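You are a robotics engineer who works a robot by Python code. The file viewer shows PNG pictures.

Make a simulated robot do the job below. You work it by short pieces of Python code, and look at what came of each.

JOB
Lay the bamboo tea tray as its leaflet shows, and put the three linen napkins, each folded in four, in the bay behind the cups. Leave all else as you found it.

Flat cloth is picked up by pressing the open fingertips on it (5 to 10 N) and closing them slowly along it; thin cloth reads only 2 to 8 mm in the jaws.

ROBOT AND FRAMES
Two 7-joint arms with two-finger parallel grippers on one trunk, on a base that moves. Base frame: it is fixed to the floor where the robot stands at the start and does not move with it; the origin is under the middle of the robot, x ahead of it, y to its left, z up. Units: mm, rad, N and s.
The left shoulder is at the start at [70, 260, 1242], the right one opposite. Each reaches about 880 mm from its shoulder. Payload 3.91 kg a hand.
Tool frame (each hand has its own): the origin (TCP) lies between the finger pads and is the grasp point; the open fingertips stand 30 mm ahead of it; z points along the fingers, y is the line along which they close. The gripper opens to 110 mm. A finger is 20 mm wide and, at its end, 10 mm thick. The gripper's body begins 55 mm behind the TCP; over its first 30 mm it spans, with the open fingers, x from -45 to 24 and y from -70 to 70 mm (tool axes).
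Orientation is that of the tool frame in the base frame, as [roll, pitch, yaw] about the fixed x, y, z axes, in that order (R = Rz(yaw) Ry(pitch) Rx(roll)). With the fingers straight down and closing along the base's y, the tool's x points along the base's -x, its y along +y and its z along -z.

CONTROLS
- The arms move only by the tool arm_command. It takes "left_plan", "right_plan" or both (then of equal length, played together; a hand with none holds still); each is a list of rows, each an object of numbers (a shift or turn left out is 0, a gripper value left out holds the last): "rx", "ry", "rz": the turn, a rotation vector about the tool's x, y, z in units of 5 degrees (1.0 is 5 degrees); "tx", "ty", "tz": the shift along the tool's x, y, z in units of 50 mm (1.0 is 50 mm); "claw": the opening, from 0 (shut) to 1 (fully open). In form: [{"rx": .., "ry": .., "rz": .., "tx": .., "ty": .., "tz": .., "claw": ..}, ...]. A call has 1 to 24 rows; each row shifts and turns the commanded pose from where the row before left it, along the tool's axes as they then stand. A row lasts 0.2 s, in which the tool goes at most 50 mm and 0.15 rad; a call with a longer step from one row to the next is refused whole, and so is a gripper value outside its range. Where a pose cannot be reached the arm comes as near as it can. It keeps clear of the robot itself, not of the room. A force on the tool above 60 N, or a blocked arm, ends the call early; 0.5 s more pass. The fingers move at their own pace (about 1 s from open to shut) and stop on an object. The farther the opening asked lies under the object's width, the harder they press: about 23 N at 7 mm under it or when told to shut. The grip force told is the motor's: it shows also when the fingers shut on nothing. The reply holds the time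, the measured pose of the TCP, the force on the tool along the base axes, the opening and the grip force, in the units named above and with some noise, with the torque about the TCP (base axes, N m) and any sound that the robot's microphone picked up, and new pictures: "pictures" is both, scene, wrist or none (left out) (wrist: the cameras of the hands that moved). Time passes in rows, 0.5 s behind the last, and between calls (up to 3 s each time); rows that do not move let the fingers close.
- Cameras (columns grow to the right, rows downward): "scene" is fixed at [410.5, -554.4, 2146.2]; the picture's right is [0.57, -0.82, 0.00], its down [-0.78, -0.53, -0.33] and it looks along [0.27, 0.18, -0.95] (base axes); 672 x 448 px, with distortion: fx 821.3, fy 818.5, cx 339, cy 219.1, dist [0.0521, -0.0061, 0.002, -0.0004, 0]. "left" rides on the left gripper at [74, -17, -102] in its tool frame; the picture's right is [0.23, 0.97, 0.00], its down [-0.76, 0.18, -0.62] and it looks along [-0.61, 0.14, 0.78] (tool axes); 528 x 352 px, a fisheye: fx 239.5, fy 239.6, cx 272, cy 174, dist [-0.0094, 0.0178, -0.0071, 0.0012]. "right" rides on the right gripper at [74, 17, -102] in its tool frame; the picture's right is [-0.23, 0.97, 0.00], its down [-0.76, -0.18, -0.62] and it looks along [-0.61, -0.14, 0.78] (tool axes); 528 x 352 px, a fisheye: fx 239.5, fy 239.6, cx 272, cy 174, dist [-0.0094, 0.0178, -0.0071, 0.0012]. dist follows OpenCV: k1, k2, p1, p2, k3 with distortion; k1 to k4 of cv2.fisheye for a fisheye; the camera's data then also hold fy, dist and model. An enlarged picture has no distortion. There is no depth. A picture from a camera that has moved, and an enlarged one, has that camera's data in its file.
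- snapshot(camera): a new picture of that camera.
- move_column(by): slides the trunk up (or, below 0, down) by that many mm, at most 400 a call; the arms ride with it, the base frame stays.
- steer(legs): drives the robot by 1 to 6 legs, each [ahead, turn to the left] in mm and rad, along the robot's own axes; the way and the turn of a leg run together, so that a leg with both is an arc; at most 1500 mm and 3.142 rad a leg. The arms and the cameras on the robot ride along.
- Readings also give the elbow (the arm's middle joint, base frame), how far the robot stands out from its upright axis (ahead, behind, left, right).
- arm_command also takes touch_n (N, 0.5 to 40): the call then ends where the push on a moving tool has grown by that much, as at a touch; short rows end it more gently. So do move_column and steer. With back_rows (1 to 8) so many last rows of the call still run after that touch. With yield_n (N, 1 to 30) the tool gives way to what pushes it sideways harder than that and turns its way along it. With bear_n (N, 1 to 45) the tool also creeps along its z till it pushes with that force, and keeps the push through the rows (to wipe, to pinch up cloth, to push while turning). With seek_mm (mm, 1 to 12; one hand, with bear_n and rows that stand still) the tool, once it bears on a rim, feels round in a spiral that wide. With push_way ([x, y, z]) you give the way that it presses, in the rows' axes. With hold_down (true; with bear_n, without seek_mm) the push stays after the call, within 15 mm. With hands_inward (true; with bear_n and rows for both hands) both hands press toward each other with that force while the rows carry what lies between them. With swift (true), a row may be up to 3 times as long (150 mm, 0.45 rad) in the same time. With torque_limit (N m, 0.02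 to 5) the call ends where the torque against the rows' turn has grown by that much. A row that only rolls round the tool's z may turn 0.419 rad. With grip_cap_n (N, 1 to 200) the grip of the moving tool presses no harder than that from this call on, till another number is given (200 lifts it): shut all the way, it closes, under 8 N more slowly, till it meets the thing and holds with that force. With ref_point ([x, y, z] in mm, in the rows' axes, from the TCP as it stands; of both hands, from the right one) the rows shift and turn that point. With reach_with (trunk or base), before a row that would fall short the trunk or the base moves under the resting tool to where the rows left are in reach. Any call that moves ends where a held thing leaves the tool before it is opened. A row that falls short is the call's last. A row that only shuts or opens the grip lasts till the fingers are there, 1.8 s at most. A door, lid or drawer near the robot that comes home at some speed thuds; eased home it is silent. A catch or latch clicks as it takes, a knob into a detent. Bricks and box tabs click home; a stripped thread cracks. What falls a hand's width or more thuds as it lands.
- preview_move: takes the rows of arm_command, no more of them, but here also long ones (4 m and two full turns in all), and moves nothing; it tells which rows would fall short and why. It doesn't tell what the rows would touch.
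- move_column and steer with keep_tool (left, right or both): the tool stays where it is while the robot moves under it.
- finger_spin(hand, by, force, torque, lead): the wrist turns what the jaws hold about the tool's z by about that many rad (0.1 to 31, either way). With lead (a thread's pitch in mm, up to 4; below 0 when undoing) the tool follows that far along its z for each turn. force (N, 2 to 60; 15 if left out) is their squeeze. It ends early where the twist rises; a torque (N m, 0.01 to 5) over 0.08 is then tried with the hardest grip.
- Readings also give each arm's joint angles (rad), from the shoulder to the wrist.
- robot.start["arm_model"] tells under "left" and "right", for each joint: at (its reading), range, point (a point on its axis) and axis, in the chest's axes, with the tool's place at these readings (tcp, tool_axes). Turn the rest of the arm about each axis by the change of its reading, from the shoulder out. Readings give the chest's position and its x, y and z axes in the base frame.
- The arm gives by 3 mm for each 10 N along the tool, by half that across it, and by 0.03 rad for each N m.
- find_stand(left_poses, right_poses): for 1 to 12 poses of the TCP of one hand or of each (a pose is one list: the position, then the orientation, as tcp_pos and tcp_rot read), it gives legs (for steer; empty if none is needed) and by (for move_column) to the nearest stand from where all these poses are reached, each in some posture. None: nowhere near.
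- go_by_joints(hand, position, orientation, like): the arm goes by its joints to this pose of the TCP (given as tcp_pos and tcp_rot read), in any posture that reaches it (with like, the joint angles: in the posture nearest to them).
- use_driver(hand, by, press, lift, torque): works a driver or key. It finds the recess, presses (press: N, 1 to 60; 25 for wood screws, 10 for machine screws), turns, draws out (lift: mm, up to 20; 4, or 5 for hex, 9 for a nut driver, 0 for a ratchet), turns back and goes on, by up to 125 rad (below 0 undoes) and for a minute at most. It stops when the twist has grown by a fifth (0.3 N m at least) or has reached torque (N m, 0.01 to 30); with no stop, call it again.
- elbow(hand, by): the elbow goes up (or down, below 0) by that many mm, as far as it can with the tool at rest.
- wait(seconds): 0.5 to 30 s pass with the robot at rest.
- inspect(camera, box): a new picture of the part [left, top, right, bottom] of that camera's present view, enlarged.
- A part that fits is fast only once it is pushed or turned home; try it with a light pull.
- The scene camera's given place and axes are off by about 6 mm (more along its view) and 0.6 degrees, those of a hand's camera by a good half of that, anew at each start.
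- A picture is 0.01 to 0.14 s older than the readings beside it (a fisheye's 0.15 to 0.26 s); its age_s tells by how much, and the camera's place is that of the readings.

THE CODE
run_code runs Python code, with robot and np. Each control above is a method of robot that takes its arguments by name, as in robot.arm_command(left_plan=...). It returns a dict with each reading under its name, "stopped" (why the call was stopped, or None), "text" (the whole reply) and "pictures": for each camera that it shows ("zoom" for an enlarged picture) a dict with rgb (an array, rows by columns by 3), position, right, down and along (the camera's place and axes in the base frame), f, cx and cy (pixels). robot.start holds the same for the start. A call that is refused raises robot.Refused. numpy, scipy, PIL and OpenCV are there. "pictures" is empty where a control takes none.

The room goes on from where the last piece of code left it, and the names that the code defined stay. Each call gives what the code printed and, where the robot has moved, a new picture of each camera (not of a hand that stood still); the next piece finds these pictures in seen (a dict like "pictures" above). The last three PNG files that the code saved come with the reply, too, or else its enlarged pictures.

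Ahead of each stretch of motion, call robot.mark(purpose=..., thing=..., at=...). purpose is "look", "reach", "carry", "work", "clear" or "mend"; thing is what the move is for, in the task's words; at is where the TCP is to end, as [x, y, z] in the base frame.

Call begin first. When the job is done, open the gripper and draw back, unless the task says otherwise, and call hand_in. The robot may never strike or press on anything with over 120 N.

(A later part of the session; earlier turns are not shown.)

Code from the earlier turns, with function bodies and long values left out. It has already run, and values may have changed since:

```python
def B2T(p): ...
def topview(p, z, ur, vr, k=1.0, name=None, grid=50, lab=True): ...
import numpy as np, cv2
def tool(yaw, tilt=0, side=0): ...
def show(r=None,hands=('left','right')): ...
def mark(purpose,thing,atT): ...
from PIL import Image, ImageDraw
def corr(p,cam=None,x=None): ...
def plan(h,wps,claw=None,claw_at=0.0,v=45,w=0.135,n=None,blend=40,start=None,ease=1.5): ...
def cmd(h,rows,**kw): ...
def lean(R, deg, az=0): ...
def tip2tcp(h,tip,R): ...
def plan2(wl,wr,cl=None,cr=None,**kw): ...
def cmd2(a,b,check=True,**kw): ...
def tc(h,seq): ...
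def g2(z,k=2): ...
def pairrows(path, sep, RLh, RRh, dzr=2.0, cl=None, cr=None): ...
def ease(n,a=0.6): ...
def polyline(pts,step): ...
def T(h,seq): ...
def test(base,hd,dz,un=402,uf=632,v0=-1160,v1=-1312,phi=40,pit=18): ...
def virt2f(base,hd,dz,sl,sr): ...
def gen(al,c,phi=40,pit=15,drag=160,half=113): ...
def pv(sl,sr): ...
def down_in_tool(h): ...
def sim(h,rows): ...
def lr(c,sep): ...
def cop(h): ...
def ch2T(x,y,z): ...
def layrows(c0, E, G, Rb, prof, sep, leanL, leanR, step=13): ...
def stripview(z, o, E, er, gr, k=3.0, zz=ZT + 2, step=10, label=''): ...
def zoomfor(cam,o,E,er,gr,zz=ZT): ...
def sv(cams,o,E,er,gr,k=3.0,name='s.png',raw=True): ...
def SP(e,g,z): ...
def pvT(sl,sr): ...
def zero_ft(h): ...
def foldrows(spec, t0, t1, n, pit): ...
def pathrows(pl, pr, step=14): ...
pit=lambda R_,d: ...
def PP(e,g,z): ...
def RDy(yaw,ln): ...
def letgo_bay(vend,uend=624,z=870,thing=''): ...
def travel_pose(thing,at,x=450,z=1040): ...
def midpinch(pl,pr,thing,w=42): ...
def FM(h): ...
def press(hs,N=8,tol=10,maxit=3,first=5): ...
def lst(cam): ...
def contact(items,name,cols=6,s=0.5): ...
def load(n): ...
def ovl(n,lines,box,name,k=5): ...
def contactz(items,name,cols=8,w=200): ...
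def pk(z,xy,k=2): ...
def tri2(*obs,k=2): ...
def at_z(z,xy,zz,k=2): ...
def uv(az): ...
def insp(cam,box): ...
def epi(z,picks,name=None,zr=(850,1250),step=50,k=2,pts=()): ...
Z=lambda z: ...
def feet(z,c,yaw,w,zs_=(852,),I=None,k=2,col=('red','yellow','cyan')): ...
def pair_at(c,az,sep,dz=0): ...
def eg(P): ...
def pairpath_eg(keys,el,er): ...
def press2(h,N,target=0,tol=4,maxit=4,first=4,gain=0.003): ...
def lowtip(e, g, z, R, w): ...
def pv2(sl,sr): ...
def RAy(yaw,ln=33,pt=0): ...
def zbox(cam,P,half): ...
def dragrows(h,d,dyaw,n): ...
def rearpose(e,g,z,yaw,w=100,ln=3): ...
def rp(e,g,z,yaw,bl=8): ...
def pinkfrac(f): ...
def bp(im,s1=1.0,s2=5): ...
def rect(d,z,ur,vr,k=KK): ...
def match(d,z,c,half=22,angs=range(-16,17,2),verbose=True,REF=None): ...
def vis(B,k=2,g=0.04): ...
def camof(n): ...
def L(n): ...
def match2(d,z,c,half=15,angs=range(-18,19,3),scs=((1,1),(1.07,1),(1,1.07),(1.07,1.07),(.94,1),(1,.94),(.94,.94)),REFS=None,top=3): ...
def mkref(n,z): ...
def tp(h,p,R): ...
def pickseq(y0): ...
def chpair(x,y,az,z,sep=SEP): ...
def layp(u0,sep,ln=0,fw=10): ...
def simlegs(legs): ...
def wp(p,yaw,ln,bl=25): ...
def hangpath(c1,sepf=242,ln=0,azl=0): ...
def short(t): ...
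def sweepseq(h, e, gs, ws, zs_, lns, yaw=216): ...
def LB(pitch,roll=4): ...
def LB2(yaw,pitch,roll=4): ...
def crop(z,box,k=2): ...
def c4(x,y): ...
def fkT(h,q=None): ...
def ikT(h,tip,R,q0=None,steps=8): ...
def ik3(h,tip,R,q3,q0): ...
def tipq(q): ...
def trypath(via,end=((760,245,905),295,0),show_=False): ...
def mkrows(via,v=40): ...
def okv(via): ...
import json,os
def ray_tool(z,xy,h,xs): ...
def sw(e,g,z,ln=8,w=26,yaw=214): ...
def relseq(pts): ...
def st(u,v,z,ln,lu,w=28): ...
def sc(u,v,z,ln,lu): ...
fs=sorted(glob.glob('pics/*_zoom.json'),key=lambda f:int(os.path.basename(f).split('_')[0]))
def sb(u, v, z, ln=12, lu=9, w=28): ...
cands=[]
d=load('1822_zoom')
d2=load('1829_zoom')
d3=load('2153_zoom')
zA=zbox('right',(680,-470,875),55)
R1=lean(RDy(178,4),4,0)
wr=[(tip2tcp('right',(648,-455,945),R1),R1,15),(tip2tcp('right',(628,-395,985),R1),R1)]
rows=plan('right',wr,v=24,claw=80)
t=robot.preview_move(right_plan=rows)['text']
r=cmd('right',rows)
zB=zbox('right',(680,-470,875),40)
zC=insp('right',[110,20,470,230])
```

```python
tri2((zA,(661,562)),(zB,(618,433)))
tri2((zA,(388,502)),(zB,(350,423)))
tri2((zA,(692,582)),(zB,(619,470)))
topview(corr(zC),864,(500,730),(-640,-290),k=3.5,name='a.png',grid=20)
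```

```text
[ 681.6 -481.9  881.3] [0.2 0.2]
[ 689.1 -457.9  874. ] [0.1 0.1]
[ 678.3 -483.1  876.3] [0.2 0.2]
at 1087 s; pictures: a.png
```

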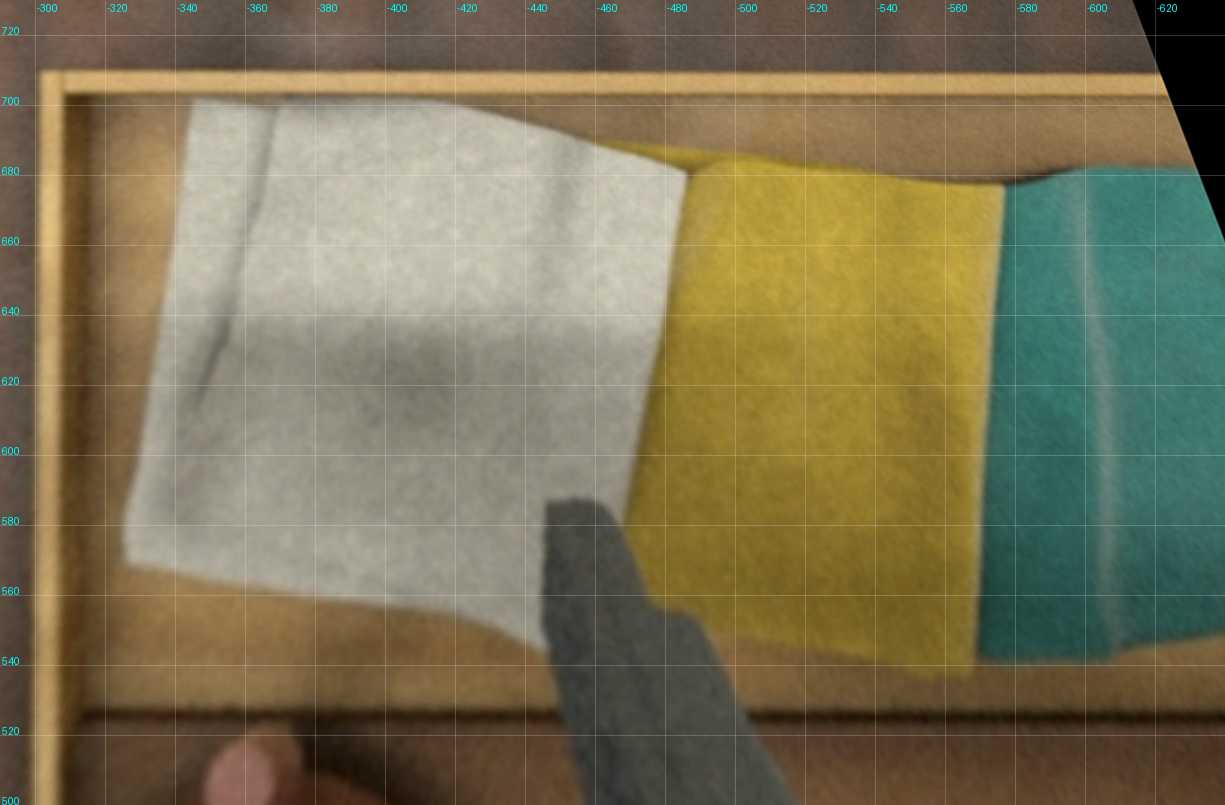

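```python
Rr=tool(172); Rl=tool(290)
wr=[(tip2tcp('right',(600,-270,1020),tool(176)),tool(176),40),(tip2tcp('right',(530,-110,1020),Rr),Rr)]
wl=[(tip2tcp('left',(640,200,1020),Rl),Rl)]
a,b=plan2(wl,wr,cl=80,v=32); print(len(a))
mark('clear','white napkin',wr[-1][0]); r=cmd2(a,b)
z1=insp('scene',[135,105,435,365]); Image.fromarray(g2(z1,2)).save('a.png')
topview(corr(z1),863,(400,730),(-730,-290),k=3,name='b.png',grid=20)
z2=insp('scene',[255,0,550,180]); Image.fromarray(g2(z2,2)).save('c.png')
```

```text
12
t 1089.5 stopped: None
left T [ 639.6  200.7 1050.1] yaw -70.1 z [-0.0, 0.002, -1.0] F [ 0.2  0.  -0.7] M [-0.03  0.03 -0.03] w 79.9 g 0.2 q [ 2.1   0.65 -2.14  1.97 -1.2   0.3   1.48] elb [ 479.  364. 1385.]
right T [ 529.2 -111.4 1048.9] yaw 172.1 z [-0.004, 0.0, -1.0] F [ 0.4 -0.3 -0.5] M [ 0.04  0.07 -0.02] w 80.4 g 0.0 q [ 2.02 -0.01 -1.76  2.18 -1.16  0.26  0.89] elb [ 620. -317. 1396.]
  | left joints allow a turn about the tool's z of: [4.538, -1.396]
  | right joints allow a turn about the tool's z of: [2.094, -3.84]
  | stops so far: 5, the hardest at 73 N
at 1090 s; pictures: scene, right, left, a.png, b.png, c.png
```

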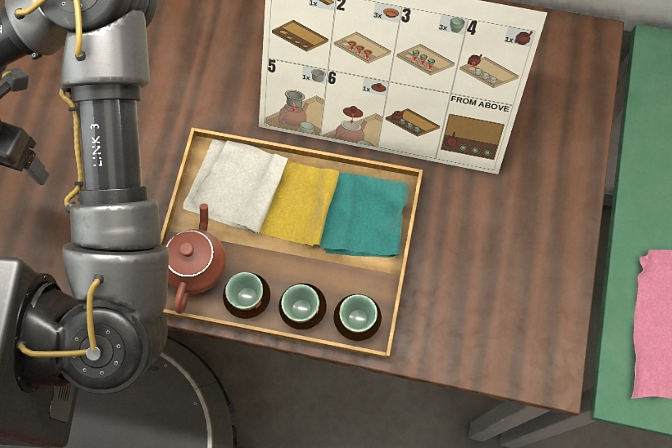

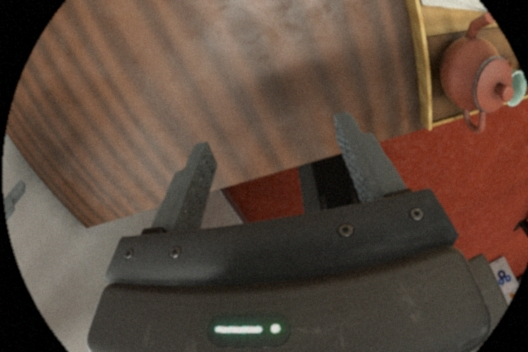

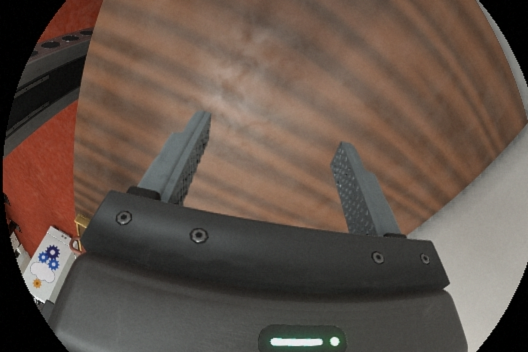

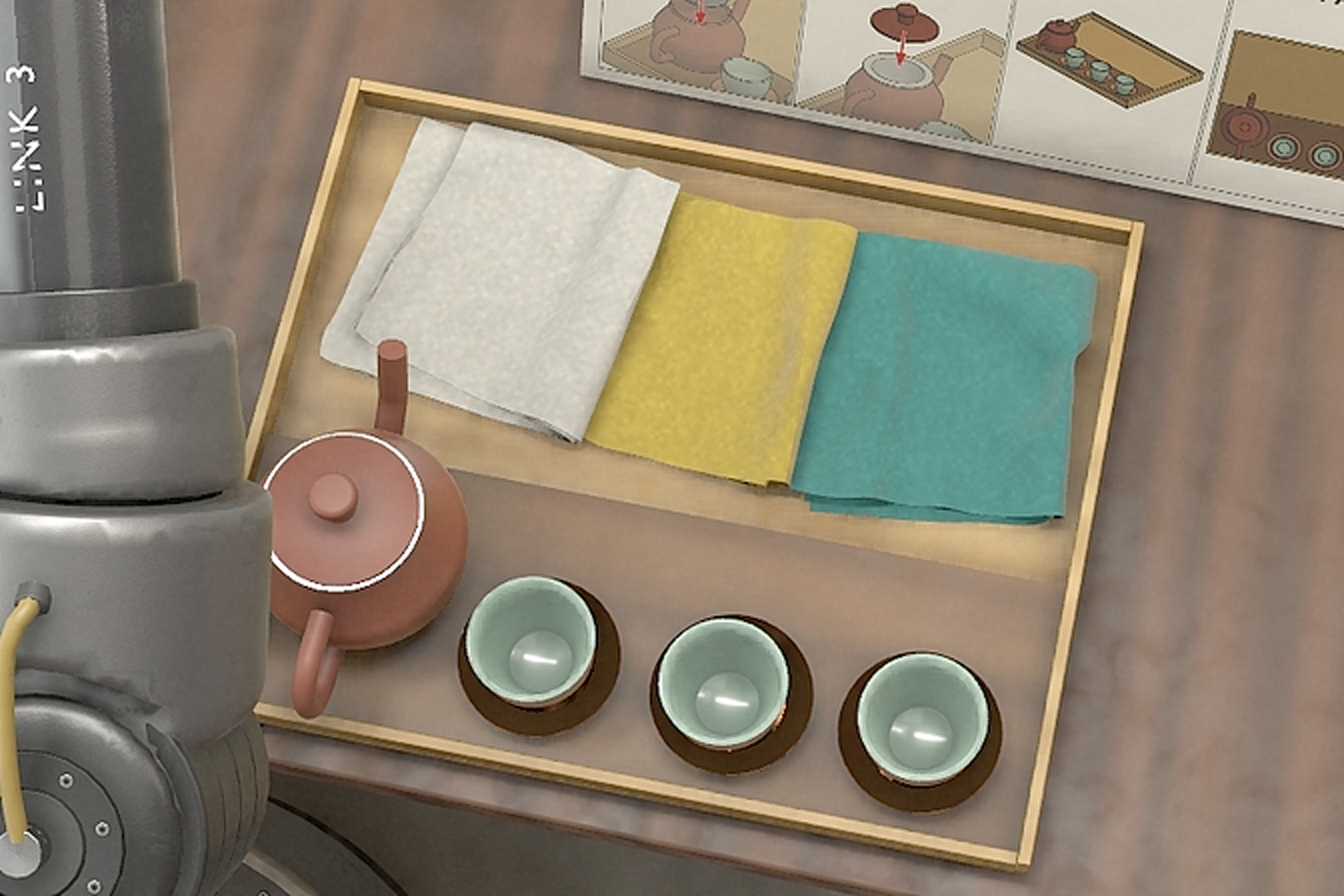

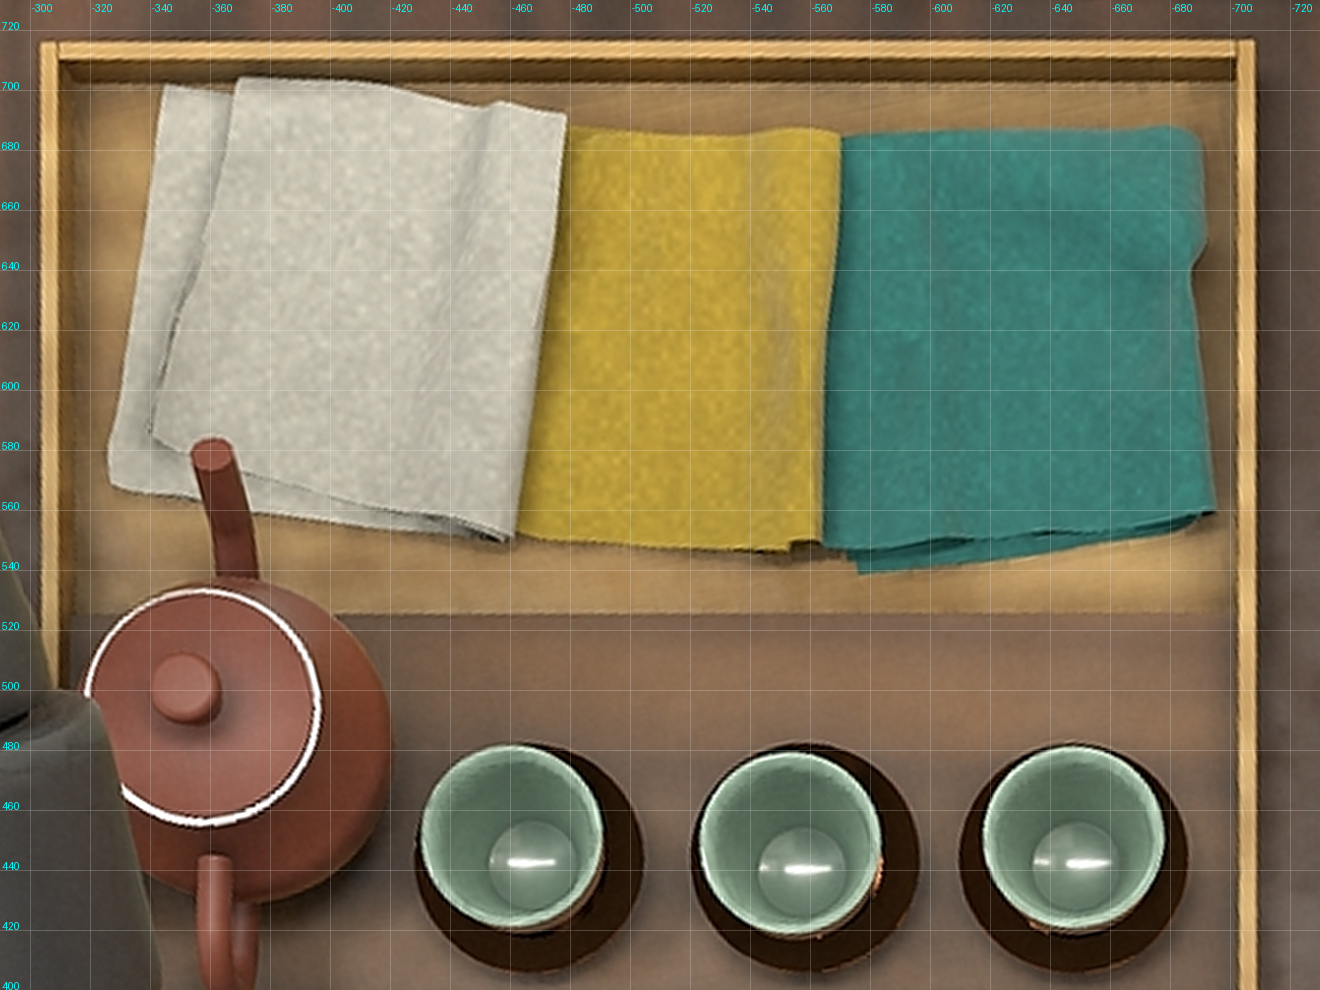

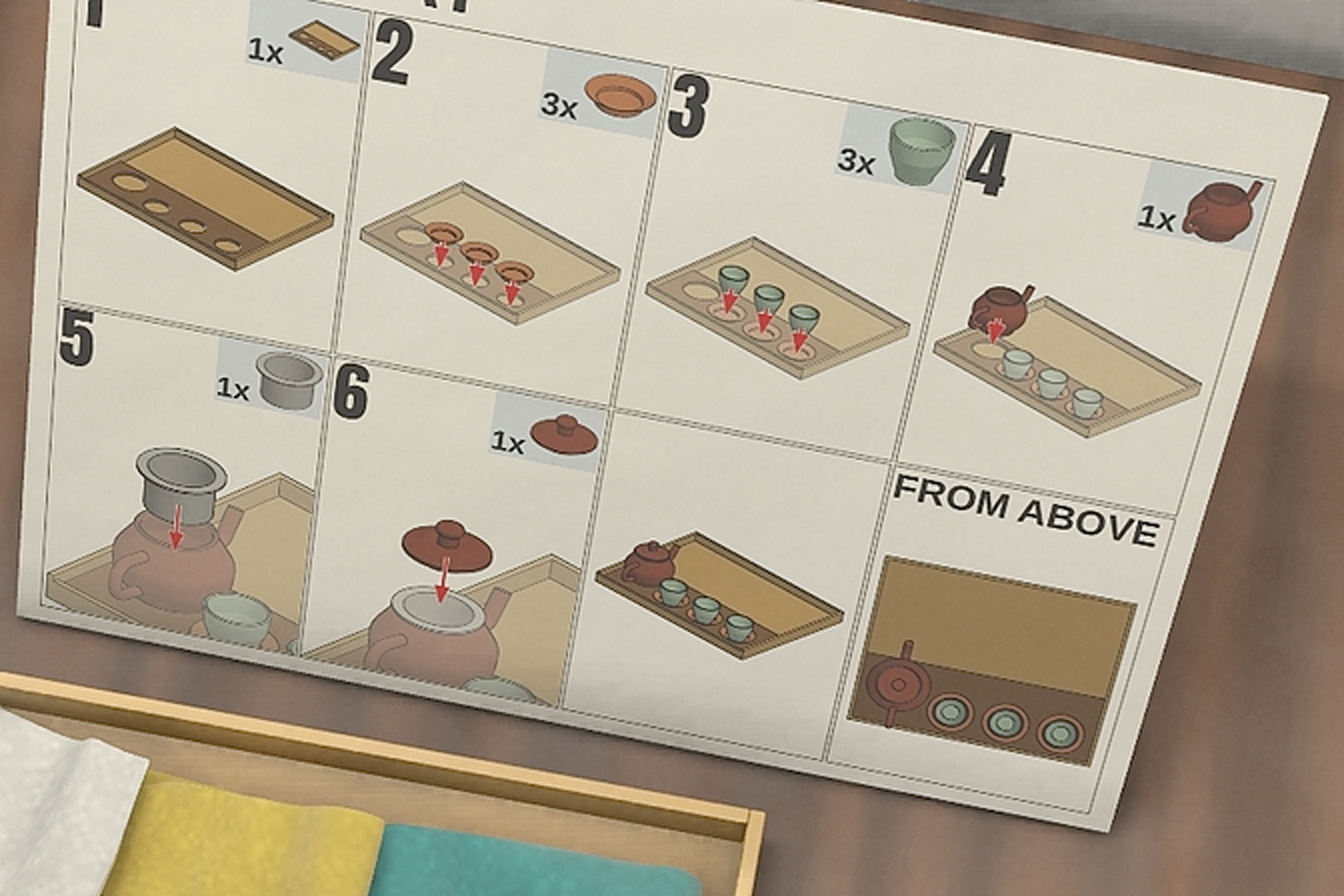

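```python
s0=robot.start['pictures']['scene']['rgb']; s1=robot.snapshot(camera='scene')['pictures']['scene']['rgb']
Image.fromarray(np.vstack([cv2.resize(np.asarray(s0,dtype=np.uint8),None,fx=1.6,fy=1.6,interpolation=cv2.INTER_CUBIC),cv2.resize(np.asarray(s1,dtype=np.uint8),None,fx=1.6,fy=1.6,interpolation=cv2.INTER_CUBIC)])).save('a.png')
zp=insp('right',[420,0,528,140]); Image.fromarray(g2(zp,1.6)).save('b.png')
```

```text
at 1090 s; pictures: a.png, b.png
```

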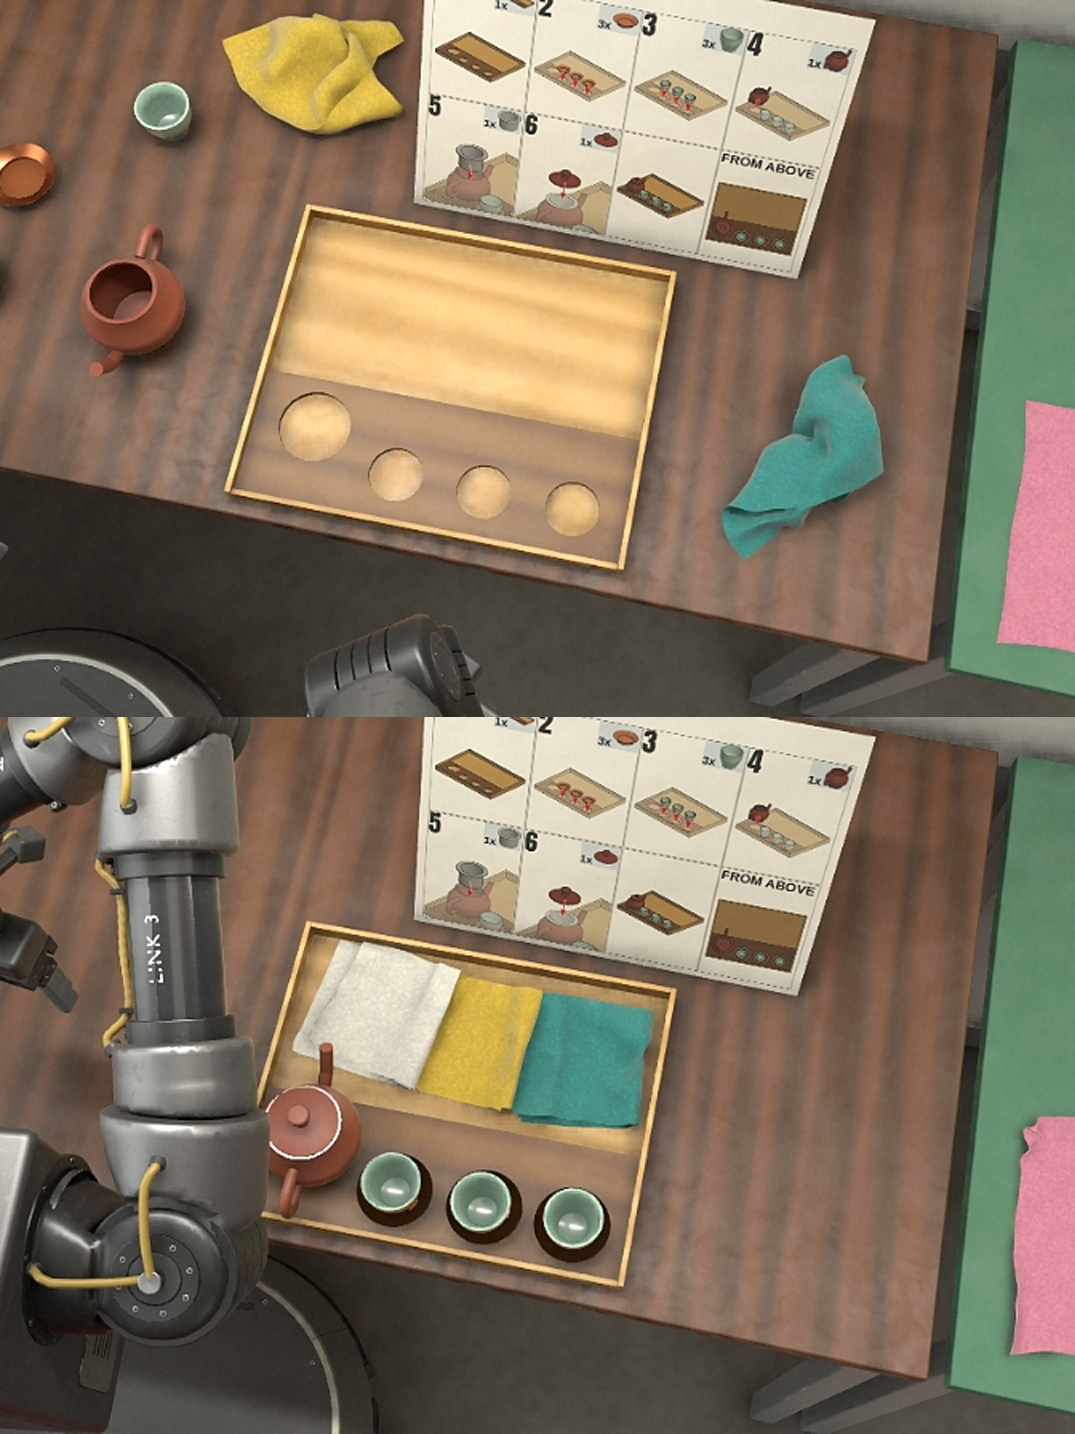

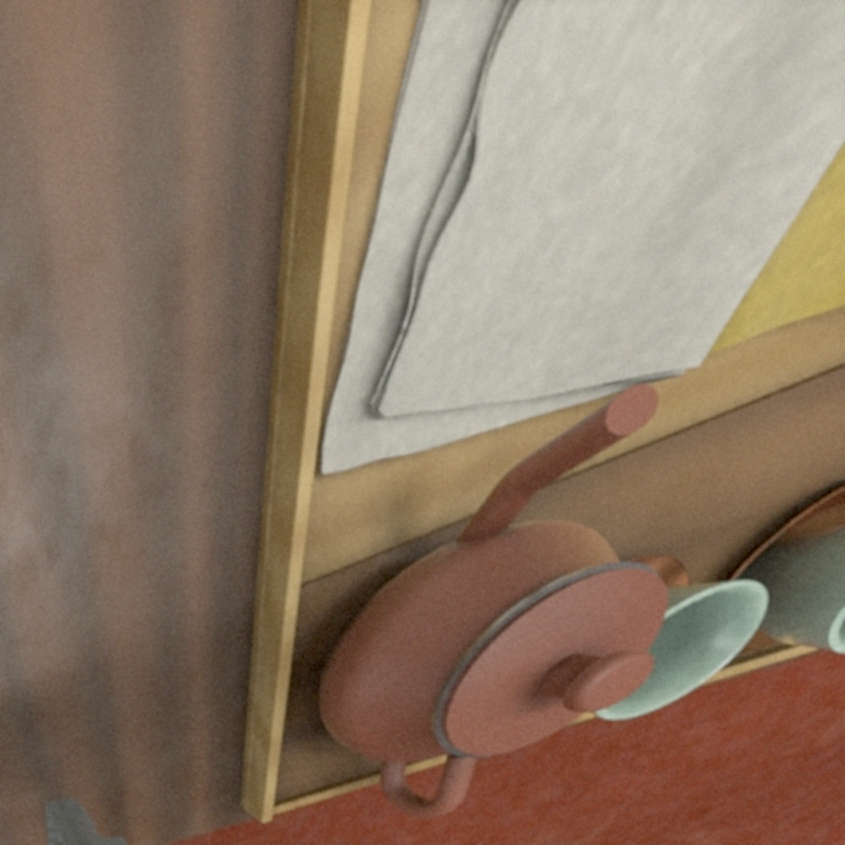

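Request:
hand_in()

```text
Handed in.
```

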